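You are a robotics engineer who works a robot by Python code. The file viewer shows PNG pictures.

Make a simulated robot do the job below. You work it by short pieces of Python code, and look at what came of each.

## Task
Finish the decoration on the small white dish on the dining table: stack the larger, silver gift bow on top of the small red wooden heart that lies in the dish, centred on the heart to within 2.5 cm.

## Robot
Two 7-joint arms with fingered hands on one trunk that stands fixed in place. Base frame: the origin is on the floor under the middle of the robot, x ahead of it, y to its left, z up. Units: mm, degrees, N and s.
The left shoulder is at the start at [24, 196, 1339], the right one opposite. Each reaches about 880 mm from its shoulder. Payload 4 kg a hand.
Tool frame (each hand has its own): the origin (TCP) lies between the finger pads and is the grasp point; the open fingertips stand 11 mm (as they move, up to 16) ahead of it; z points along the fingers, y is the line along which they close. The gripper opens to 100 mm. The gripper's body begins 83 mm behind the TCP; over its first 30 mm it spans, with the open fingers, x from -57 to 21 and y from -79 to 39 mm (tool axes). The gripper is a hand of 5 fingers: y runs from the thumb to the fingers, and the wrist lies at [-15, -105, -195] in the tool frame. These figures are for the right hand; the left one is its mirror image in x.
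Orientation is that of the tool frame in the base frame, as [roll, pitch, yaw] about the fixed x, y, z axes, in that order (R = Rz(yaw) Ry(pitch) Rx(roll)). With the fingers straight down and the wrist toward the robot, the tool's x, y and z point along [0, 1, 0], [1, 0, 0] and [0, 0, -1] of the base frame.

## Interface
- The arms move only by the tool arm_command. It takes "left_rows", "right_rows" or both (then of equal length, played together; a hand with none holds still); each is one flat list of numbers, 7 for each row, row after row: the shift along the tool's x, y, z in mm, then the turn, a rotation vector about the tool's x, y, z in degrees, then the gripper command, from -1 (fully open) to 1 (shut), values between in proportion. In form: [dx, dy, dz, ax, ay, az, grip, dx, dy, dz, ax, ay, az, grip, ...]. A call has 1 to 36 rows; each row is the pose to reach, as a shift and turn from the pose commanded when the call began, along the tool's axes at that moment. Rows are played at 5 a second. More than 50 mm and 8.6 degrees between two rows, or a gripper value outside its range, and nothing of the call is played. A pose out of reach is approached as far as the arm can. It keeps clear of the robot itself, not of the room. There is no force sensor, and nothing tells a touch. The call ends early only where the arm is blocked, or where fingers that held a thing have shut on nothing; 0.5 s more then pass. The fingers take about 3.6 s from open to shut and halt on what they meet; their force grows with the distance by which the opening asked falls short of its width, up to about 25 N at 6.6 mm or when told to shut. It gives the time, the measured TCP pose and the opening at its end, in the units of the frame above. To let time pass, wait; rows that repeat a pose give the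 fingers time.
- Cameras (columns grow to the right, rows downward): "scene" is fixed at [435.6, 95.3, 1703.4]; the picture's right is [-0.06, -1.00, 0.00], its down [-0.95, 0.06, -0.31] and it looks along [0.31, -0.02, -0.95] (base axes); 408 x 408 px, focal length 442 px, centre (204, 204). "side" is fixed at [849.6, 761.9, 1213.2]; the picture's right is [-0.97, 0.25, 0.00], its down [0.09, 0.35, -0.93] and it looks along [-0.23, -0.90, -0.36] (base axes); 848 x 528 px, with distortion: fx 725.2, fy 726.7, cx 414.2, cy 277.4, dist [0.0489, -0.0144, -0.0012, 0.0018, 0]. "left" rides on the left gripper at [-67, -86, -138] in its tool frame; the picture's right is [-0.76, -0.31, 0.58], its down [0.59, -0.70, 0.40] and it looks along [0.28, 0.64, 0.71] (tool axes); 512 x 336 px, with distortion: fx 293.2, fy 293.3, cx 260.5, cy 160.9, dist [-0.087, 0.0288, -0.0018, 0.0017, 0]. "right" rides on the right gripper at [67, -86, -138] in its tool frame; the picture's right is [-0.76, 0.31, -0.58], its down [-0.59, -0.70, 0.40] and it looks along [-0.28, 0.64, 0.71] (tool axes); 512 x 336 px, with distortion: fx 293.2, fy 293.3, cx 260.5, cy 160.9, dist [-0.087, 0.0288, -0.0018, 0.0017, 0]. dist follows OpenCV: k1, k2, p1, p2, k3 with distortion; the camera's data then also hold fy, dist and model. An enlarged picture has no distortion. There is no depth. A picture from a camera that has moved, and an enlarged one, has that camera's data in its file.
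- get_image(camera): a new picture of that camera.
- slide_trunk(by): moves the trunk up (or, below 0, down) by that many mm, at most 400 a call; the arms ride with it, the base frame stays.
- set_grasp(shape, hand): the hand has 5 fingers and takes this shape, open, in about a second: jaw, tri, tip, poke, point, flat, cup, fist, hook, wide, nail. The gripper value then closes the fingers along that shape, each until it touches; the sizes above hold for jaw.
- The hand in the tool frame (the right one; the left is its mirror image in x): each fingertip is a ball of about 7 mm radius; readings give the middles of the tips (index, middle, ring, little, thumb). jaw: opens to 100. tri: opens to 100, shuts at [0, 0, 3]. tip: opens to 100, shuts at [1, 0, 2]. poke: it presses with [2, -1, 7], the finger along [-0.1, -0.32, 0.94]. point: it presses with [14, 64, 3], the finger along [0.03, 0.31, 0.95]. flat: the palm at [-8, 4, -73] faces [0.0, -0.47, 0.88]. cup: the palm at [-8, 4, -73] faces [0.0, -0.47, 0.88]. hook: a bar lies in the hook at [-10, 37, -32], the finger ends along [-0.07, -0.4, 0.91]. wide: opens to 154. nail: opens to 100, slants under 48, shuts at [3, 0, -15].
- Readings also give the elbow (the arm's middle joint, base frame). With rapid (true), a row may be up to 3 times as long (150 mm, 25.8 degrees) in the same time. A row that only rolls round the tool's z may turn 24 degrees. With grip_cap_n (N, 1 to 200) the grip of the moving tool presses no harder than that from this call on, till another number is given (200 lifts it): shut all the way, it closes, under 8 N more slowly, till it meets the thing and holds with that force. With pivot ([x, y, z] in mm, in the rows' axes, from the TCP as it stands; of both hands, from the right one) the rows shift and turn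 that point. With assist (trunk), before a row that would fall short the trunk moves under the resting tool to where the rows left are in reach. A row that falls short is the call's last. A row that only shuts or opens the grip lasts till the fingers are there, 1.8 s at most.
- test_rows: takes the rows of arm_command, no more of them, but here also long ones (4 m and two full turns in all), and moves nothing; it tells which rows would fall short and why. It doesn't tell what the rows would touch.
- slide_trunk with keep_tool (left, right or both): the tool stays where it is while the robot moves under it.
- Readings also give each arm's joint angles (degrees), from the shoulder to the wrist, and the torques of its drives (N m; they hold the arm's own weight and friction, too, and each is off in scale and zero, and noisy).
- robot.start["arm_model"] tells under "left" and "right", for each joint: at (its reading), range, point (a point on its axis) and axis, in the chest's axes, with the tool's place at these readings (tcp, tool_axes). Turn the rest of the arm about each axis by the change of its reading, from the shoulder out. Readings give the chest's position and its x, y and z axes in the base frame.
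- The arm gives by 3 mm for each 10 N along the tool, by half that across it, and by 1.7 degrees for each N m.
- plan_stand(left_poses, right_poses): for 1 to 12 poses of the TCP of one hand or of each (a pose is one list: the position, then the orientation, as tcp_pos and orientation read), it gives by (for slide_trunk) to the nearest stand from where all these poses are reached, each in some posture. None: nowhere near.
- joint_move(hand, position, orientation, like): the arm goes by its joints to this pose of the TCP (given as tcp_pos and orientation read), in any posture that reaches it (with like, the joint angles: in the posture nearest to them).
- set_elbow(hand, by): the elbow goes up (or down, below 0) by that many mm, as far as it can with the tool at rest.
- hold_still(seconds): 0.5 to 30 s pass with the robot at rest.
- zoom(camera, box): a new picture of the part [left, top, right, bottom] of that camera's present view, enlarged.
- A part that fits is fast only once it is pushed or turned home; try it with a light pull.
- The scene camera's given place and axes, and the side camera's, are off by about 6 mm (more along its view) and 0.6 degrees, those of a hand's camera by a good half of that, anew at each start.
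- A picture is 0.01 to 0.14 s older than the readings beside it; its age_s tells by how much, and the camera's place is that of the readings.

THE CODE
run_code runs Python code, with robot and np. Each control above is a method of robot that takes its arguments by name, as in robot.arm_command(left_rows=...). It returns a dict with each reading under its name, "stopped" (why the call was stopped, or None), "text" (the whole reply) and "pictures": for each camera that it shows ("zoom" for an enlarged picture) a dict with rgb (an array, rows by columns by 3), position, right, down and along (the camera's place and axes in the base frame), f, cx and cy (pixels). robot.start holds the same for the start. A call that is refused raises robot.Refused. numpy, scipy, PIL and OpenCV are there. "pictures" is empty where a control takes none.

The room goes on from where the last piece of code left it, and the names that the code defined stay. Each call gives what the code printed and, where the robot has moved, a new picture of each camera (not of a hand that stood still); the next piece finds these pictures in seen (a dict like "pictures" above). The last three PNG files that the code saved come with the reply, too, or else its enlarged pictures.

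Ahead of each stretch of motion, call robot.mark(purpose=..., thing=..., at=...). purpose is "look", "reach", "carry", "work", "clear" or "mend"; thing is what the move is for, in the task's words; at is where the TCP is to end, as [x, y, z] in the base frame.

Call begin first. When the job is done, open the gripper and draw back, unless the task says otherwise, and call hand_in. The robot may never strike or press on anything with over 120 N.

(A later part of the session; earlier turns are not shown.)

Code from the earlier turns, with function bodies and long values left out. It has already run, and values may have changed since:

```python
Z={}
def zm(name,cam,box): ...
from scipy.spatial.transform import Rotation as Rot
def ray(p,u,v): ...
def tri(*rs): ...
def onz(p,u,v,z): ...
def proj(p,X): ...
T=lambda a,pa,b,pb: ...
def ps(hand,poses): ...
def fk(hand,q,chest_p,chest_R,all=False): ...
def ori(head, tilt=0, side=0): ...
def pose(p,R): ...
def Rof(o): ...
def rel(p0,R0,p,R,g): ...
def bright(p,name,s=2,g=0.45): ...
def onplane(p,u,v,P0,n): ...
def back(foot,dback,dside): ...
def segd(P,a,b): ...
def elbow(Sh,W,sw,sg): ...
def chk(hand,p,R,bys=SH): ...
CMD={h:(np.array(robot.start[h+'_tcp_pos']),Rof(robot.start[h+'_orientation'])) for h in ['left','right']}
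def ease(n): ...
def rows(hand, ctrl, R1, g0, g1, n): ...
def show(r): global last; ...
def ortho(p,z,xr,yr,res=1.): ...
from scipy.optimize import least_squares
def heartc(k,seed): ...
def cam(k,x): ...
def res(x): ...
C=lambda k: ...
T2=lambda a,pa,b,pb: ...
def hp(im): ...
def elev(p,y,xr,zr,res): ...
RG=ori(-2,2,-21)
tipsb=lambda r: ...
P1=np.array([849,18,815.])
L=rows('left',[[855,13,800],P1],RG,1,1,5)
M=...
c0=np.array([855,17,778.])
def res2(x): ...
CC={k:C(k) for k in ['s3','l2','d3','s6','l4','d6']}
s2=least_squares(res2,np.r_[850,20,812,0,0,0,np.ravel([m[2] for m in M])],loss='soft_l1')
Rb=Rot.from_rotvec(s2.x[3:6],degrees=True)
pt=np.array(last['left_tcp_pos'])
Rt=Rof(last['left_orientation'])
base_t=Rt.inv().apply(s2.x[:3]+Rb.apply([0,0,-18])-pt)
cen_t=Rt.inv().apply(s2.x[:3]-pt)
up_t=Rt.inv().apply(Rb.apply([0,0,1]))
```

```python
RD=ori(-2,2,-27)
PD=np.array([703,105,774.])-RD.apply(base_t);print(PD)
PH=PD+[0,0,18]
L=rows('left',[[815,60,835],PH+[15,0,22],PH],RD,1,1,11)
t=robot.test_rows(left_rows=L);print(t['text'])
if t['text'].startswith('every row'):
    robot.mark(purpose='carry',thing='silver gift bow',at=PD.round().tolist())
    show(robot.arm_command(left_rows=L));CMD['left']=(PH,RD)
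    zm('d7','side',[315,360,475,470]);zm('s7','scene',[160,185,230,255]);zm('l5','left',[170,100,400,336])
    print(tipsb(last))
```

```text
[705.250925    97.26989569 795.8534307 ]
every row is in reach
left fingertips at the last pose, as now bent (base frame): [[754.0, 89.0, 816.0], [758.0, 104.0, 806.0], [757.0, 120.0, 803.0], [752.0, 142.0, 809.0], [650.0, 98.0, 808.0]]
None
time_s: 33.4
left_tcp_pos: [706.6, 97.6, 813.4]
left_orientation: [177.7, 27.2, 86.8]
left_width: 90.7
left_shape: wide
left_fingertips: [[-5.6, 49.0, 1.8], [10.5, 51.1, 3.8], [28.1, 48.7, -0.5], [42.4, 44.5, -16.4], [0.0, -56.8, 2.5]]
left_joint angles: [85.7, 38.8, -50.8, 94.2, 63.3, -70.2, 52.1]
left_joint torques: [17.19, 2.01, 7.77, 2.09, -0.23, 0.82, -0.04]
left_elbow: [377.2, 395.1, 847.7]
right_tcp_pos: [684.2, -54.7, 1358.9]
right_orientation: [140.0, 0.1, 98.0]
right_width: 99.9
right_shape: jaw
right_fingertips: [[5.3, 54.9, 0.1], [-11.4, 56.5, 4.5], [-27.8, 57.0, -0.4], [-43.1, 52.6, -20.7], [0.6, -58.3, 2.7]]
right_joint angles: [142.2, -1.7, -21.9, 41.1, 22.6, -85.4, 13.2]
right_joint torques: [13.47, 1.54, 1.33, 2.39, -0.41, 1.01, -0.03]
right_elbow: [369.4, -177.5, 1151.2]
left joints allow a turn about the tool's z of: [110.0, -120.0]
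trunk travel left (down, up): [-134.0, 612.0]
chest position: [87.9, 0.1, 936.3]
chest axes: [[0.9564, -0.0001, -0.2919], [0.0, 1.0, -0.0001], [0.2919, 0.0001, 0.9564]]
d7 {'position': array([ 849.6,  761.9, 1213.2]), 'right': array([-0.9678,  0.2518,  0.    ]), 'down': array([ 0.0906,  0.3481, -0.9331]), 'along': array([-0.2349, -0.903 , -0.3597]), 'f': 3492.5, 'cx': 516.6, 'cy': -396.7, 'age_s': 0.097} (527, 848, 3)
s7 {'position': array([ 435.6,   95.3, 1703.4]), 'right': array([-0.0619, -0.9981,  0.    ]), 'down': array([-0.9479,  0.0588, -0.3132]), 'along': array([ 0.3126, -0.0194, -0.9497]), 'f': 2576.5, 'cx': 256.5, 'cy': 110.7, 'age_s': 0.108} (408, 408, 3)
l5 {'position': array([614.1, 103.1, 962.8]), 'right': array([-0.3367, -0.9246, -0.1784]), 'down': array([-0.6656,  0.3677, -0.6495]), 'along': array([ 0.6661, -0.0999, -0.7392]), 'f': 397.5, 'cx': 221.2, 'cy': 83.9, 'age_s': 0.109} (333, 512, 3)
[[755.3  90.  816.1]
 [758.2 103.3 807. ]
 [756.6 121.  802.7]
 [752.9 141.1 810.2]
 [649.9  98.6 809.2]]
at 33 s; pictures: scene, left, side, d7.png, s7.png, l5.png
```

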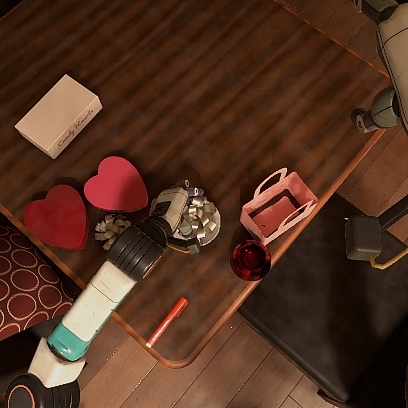

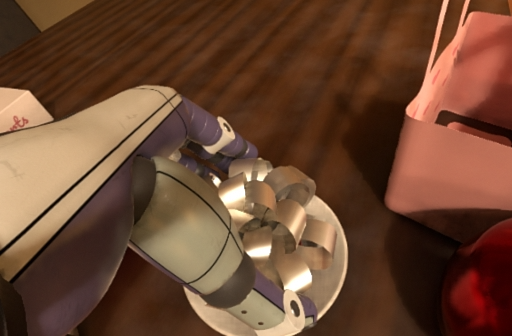

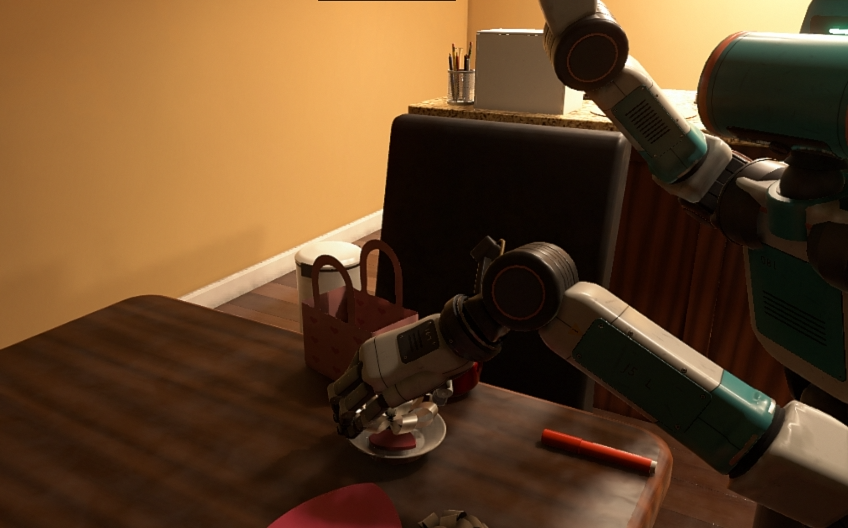

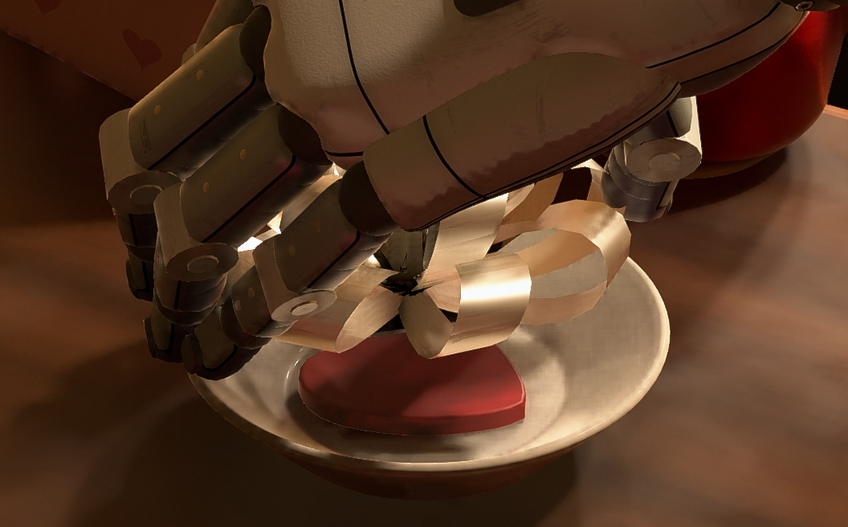

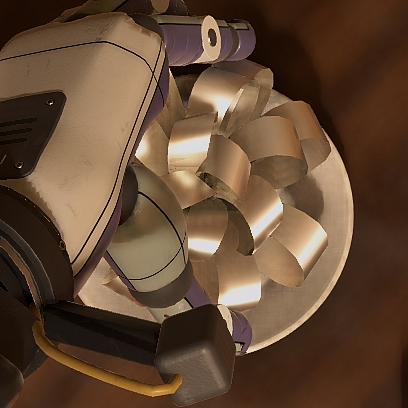

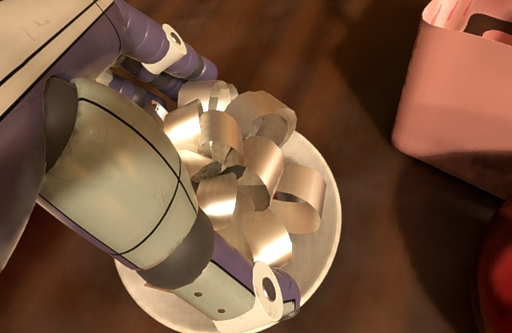

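```python
pt=np.array(last['left_tcp_pos']);Rt=Rof(last['left_orientation'])
bb=pt+Rt.apply(base_t);print('base',bb.round(1),'apex by side',onplane(C('d7'),410,292,bb+[0,4,0],np.array([0,1,0])))
print('inner corner',T2('s7',(214,111),'l5',(201,101)),'expected',(bb+[21,-9,39]).round(1))
print('rim by hand cam',[round(float(np.linalg.norm(onz(C('l5'),*uv,782.7)[:2]-[699.9,106.5])),1) for uv in [(342,213),(305,138),(115,260),(160,320),(320,280)]])
if np.linalg.norm(bb[:2]-[702,105])<5:
    PD2=PD+[-0.5,0,-0.5]
    robot.mark(purpose='carry',thing='silver gift bow',at=PD2.round().tolist())
    show(robot.arm_command(left_rows=rows('left',[PD2],RD,1,1,5)));CMD['left']=(PD2,RD)
    zm('d7','side',[315,360,475,470]);zm('s7','scene',[160,185,230,255]);zm('l5','left',[170,100,400,336])
    print(tipsb(last))
```

```text
base [704.4 105.3 791.5] apex by side [704.  109.3 793.7]
inner corner (array([722.6,  98.3, 833. ]), [1.8, 1.8]) expected [725.4  96.3 830.5]
rim by hand cam [56.9, 56.6, 53.1, 52.9, 54.9]
None
time_s: 34.8
left_tcp_pos: [705.1, 97.6, 796.0]
left_orientation: [177.5, 27.2, 86.7]
left_width: 92.6
left_shape: wide
left_fingertips: [[-5.6, 49.0, 1.8], [10.5, 50.6, 2.4], [27.1, 50.2, 0.2], [42.4, 44.5, -16.4], [0.0, -56.8, 2.5]]
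left_joint angles: [83.7, 39.1, -51.1, 94.8, 62.1, -68.5, 52.0]
left_joint torques: [15.77, 2.1, 6.37, 1.62, 0.07, 0.31, -0.08]
left_elbow: [373.5, 393.6, 836.0]
right_tcp_pos: [684.2, -54.7, 1358.6]
right_orientation: [140.0, 0.2, 98.0]
right_width: 99.9
right_shape: jaw
right_fingertips: [[5.3, 54.9, 0.1], [-11.4, 56.5, 4.5], [-27.8, 57.0, -0.4], [-43.1, 52.6, -20.7], [0.6, -58.3, 2.7]]
right_joint angles: [142.1, -1.7, -21.9, 41.1, 22.6, -85.4, 13.2]
right_joint torques: [13.11, 2.26, 1.16, 2.38, -0.41, 1.08, -0.02]
right_elbow: [369.4, -177.5, 1151.2]
left joints allow a turn about the tool's z of: [110.0, -130.0]
trunk travel left (down, up): [-134.0, 612.0]
chest position: [87.9, 0.1, 936.4]
chest axes: [[0.9565, -0.0001, -0.2918], [0.0, 1.0, -0.0001], [0.2918, 0.0001, 0.9565]]
d7 {'position': array([ 849.6,  761.9, 1213.2]), 'right': array([-0.9678,  0.2518,  0.    ]), 'down': array([ 0.0906,  0.3481, -0.9331]), 'along': array([-0.2349, -0.903 , -0.3597]), 'f': 3492.5, 'cx': 516.6, 'cy': -396.7, 'age_s': 0.096} (527, 848, 3)
s7 {'position': array([ 435.6,   95.3, 1703.4]), 'right': array([-0.0619, -0.9981,  0.    ]), 'down': array([-0.9479,  0.0588, -0.3132]), 'along': array([ 0.3126, -0.0194, -0.9497]), 'f': 2576.5, 'cx': 256.5, 'cy': 110.7, 'age_s': 0.108} (408, 408, 3)
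l5 {'position': array([614.5, 103.6, 945.9]), 'right': array([-0.3361, -0.9242, -0.1813]), 'down': array([-0.6636,  0.369 , -0.6507]), 'along': array([ 0.6683, -0.0983, -0.7373]), 'f': 397.5, 'cx': 221.2, 'cy': 83.9, 'age_s': 0.108} (333, 512, 3)
[[753.8  90.  798.9]
 [756.2 103.9 791. ]
 [756.6 119.7 785.4]
 [751.4 141.1 792.9]
 [648.4  98.6 791.6]]
at 35 s; pictures: scene, left, side, d7.png, s7.png, l5.png
```

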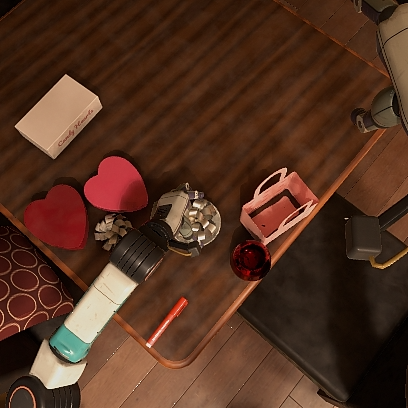

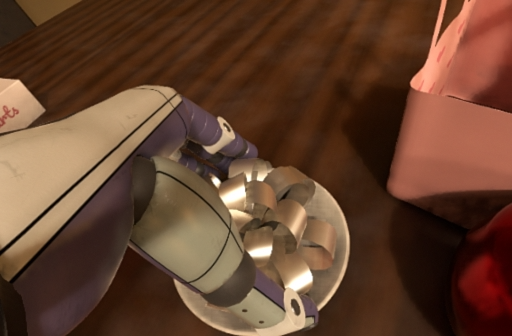

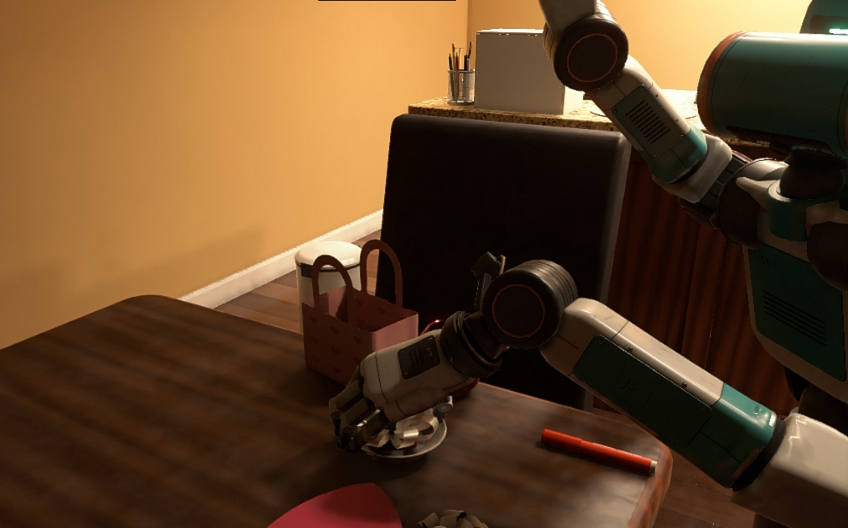

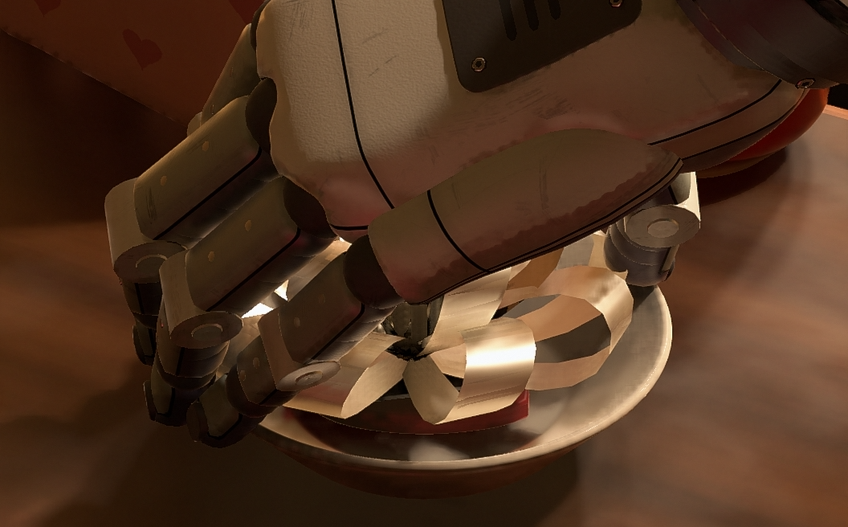

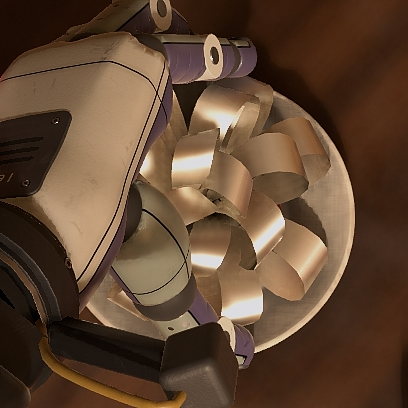

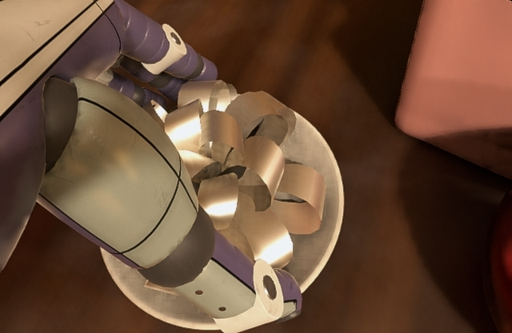

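```python
PE=np.array([715,160,950.])
L=[]
for g in [-0.34,-0.42,-0.52,-0.62]: L+=[0,0,0,0,0,0,g]
L+=rows('left',[PD2+[0,0,70],PD2+[0,10,115],PE],RD,-0.62,-0.68,10)
t=robot.test_rows(left_rows=L);print(t['text'])
if t['text'].startswith('every row'):
    robot.mark(purpose='clear',thing='silver gift bow',at=PE.tolist())
    show(robot.arm_command(left_rows=L));CMD['left']=(PE,RD)
    zm('d8','side',[325,370,465,470]);zm('s8','scene',[160,185,230,255])
```

```text
every row is in reach
left fingertips at the last pose, as now bent (base frame): [[765.0, 153.0, 952.0], [768.0, 167.0, 943.0], [767.0, 183.0, 939.0], [762.0, 205.0, 945.0], [659.0, 161.0, 945.0]]
None
time_s: 39.6
left_tcp_pos: [716.3, 161.4, 950.7]
left_orientation: [177.7, 27.3, 86.8]
left_width: 127.4
left_shape: wide
left_fingertips: [[-5.7, 69.5, -9.2], [10.7, 72.7, -6.0], [28.6, 70.9, -9.6], [44.1, 67.2, -30.6], [0.5, -72.1, -4.6]]
left_joint angles: [100.0, 38.6, -45.2, 82.1, 73.5, -82.4, 42.3]
left_joint torques: [17.78, 0.99, 6.49, 1.78, -0.11, 0.84, -0.05]
left_elbow: [387.7, 391.8, 921.6]
right_tcp_pos: [684.3, -54.7, 1358.6]
right_orientation: [140.0, 0.1, 98.0]
right_width: 99.9
right_shape: jaw
right_fingertips: [[5.3, 54.9, 0.1], [-11.4, 56.5, 4.5], [-27.8, 57.0, -0.4], [-43.1, 52.6, -20.7], [0.6, -58.3, 2.7]]
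right_joint angles: [141.8, -1.6, -22.0, 41.5, 22.6, -85.5, 13.3]
right_joint torques: [14.65, 1.87, 1.47, 2.52, -0.31, 1.07, -0.02]
right_elbow: [373.3, -177.1, 1151.5]
left joints allow a turn about the tool's z of: [90.0, -100.0]
trunk travel left (down, up): [-134.0, 612.0]
chest position: [87.2, 0.9, 937.8]
chest axes: [[0.9569, -0.0001, -0.2905], [0.0001, 1.0, -0.0001], [0.2905, 0.0001, 0.9569]]
d8 {'position': array([ 849.6,  761.9, 1213.2]), 'right': array([-0.9678,  0.2518,  0.    ]), 'down': array([ 0.0906,  0.3481, -0.9331]), 'along': array([-0.2349, -0.903 , -0.3597]), 'f': 3842.3, 'cx': 525.6, 'cy': -489.2, 'age_s': 0.094} (527, 848, 3)
s8 {'position': array([ 435.6,   95.3, 1703.4]), 'right': array([-0.0619, -0.9981,  0.    ]), 'down': array([-0.9479,  0.0588, -0.3132]), 'along': array([ 0.3126, -0.0194, -0.9497]), 'f': 2576.5, 'cx': 256.5, 'cy': 110.7, 'age_s': 0.105} (408, 408, 3)
at 40 s; pictures: scene, left, side, d8.png, s8.png
```

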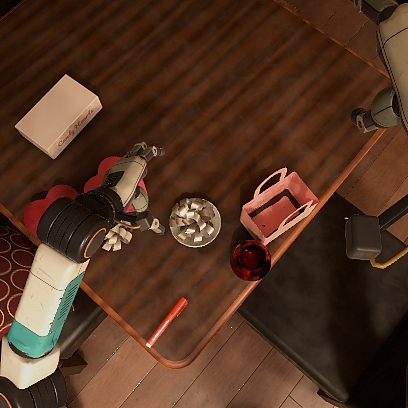

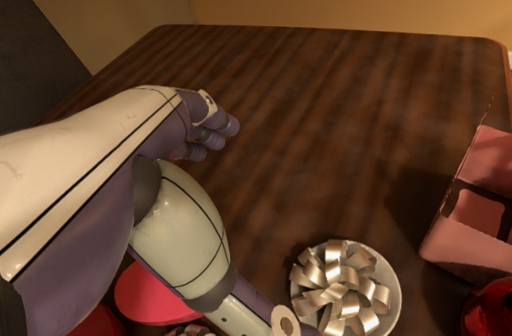

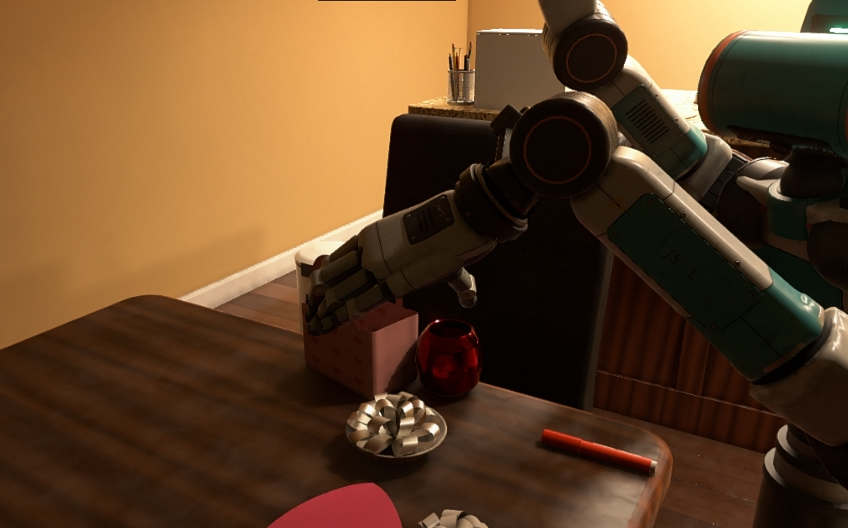

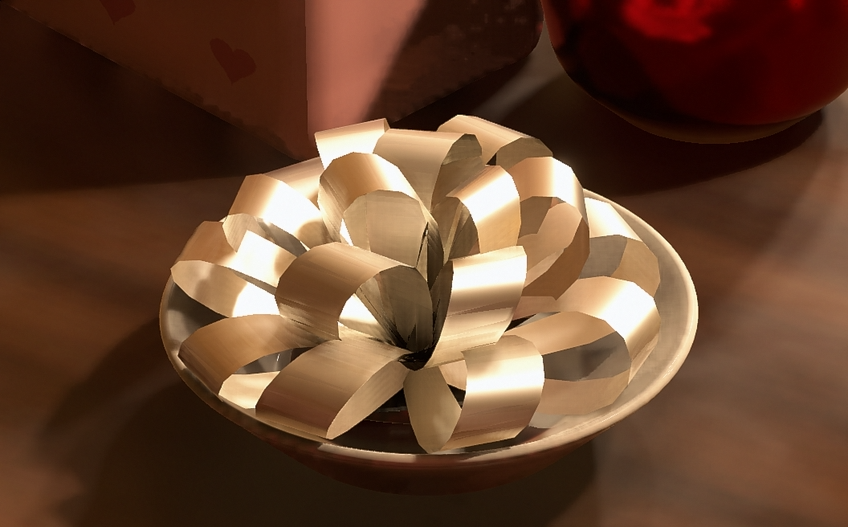

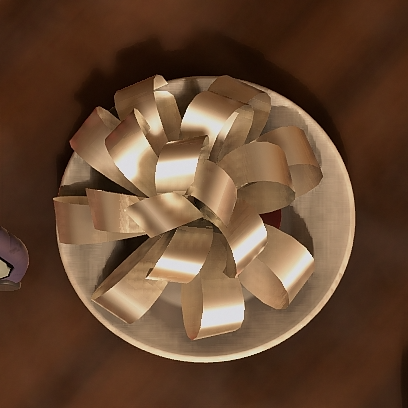

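```python
M=[([('s3',(224,121)),('l2',(235,65))],[('s8',(209,135))],[874.5,11.5,800]),
([('s3',(174,278)),('l2',(234,229))],[('s8',(146,278))],[830,27,797]),
([('s3',(56,213)),('l2',(108,206))],[('s8',(53,198))],[852,67,782]),
([('s3',(70,257)),('l2',(129,243))],[('s8',(59,243))],[839,64,778]),
([('s3',(67,151)),('l2',(105,148))],[('s8',(69,142))],[877,62,778]),
([('s3',(93,114)),('l2',(119,110))],[('s8',(97,107))],[890,53,778]),
([('d3',(416,450))],[('d8',(432,452))],[857,60,766]),
([('d3',(408,362))],[('d8',(410,368))],[856,20,763]),
([('d3',(297,444))],[('d8',(327,438))],[878,55,766]),
([('d3',(302,116))],[('d8',(315,134))],[876,-15,795]),
([('d3',(386,95))],[('d8',(385,119))],[862,-18,795]),
([('d3',(141,276))],[('d8',(171,268))],[907,12,778]),
([('d3',(550,121))],[('d8',(545,157))],[830,20,800]),
([('d3',(462,84))],[('d8',(460,115))],[845,-10,800]),
([('d3',(512,219))],[('d8',(524,247))],[841,42,797]),
([('s3',(351,258)),('l2',(401,168))],[('s8',(315,262))],[834,-29,778]),
([('s3',(315,112)),('l2',(316,45))],[('s8',(297,126))],[886,-20,782]),
([('s3',(113,315)),('l2',(186,288))],[('s8',(91,299))],[817,50,777]),
([('s3',(157,335)),('l2',(234,296))],[('s8',(131,324))],[809,37,777])]
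CC={k:C(k) for k in ['s3','l2','d3','s8','d8']}
s3_=least_squares(res2,np.r_[703,108,790,0,0,0,np.ravel([m[2] for m in M])],loss='soft_l1');x=s3_.x[:6];print(s3_.cost,x.round(1))
base=x[:3]+Rot.from_rotvec(x[3:],degrees=True).apply([0,0,-18]);print('base',base.round(1),'offset from heart',np.linalg.norm(x[:2]-[702.2,104.1]).round(1))
print('dish centre',onz(C('s8'),205.5,218.5,782.7),'heart edge seen',onz(C('s8'),282,215,770.5),'before',onz(C('s1'),169,296,770.5))
zm('d9','side',[360,425,430,467]);bright(Z['d9'],'d9.png',1,.5)
zm('l9','left',[280,225,410,336]);bright(Z['l9'],'l9.png',2,.6)
```

```text
12.327652114408385 [ 7.017e+02  1.106e+02  7.910e+02  4.000e-01 -1.900e+00 -5.500e+00]
base [702.2 110.7 773. ] offset from heart 6.5
dish centre [698.  105.9 782.7] heart edge seen [700.9  77.5 770.5] before [701.7  78.3 770.5]
d9 {'position': array([ 849.6,  761.9, 1213.2]), 'right': array([-0.9678,  0.2518,  0.    ]), 'down': array([ 0.0906,  0.3481, -0.9331]), 'along': array([-0.2349, -0.903 , -0.3597]), 'f': 8800.0, 'cx': 656.9, 'cy': -1775.0, 'age_s': 0.094} (527, 848, 3)
l9 {'position': array([ 624.2,  166.6, 1099.2]), 'right': array([-0.3372, -0.9246, -0.177 ]), 'down': array([-0.6664,  0.3673, -0.6489]), 'along': array([ 0.665 , -0.1008, -0.7401]), 'f': 817.3, 'cx': 10.5, 'cy': -179.9, 'age_s': 0.105} (333, 512, 3)
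at 40 s; pictures: d9.png, l9.png
```

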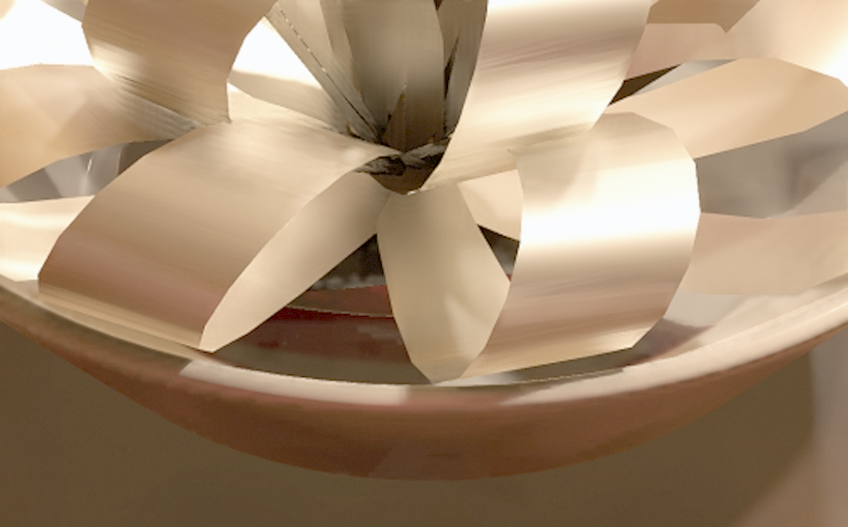

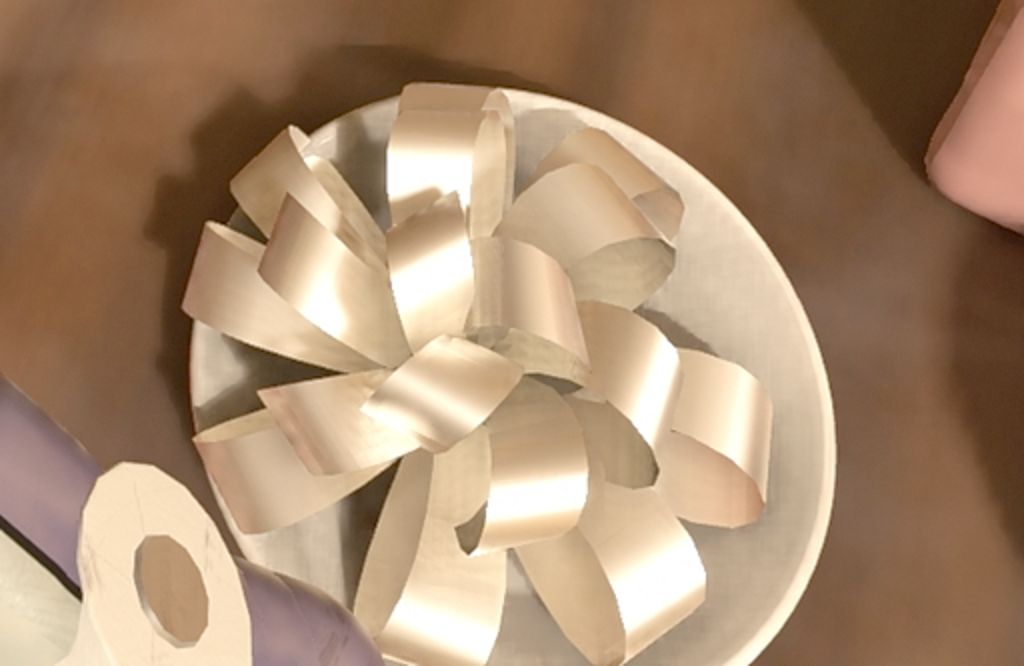

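Request:
hand_in()

```text
Handed in.
```

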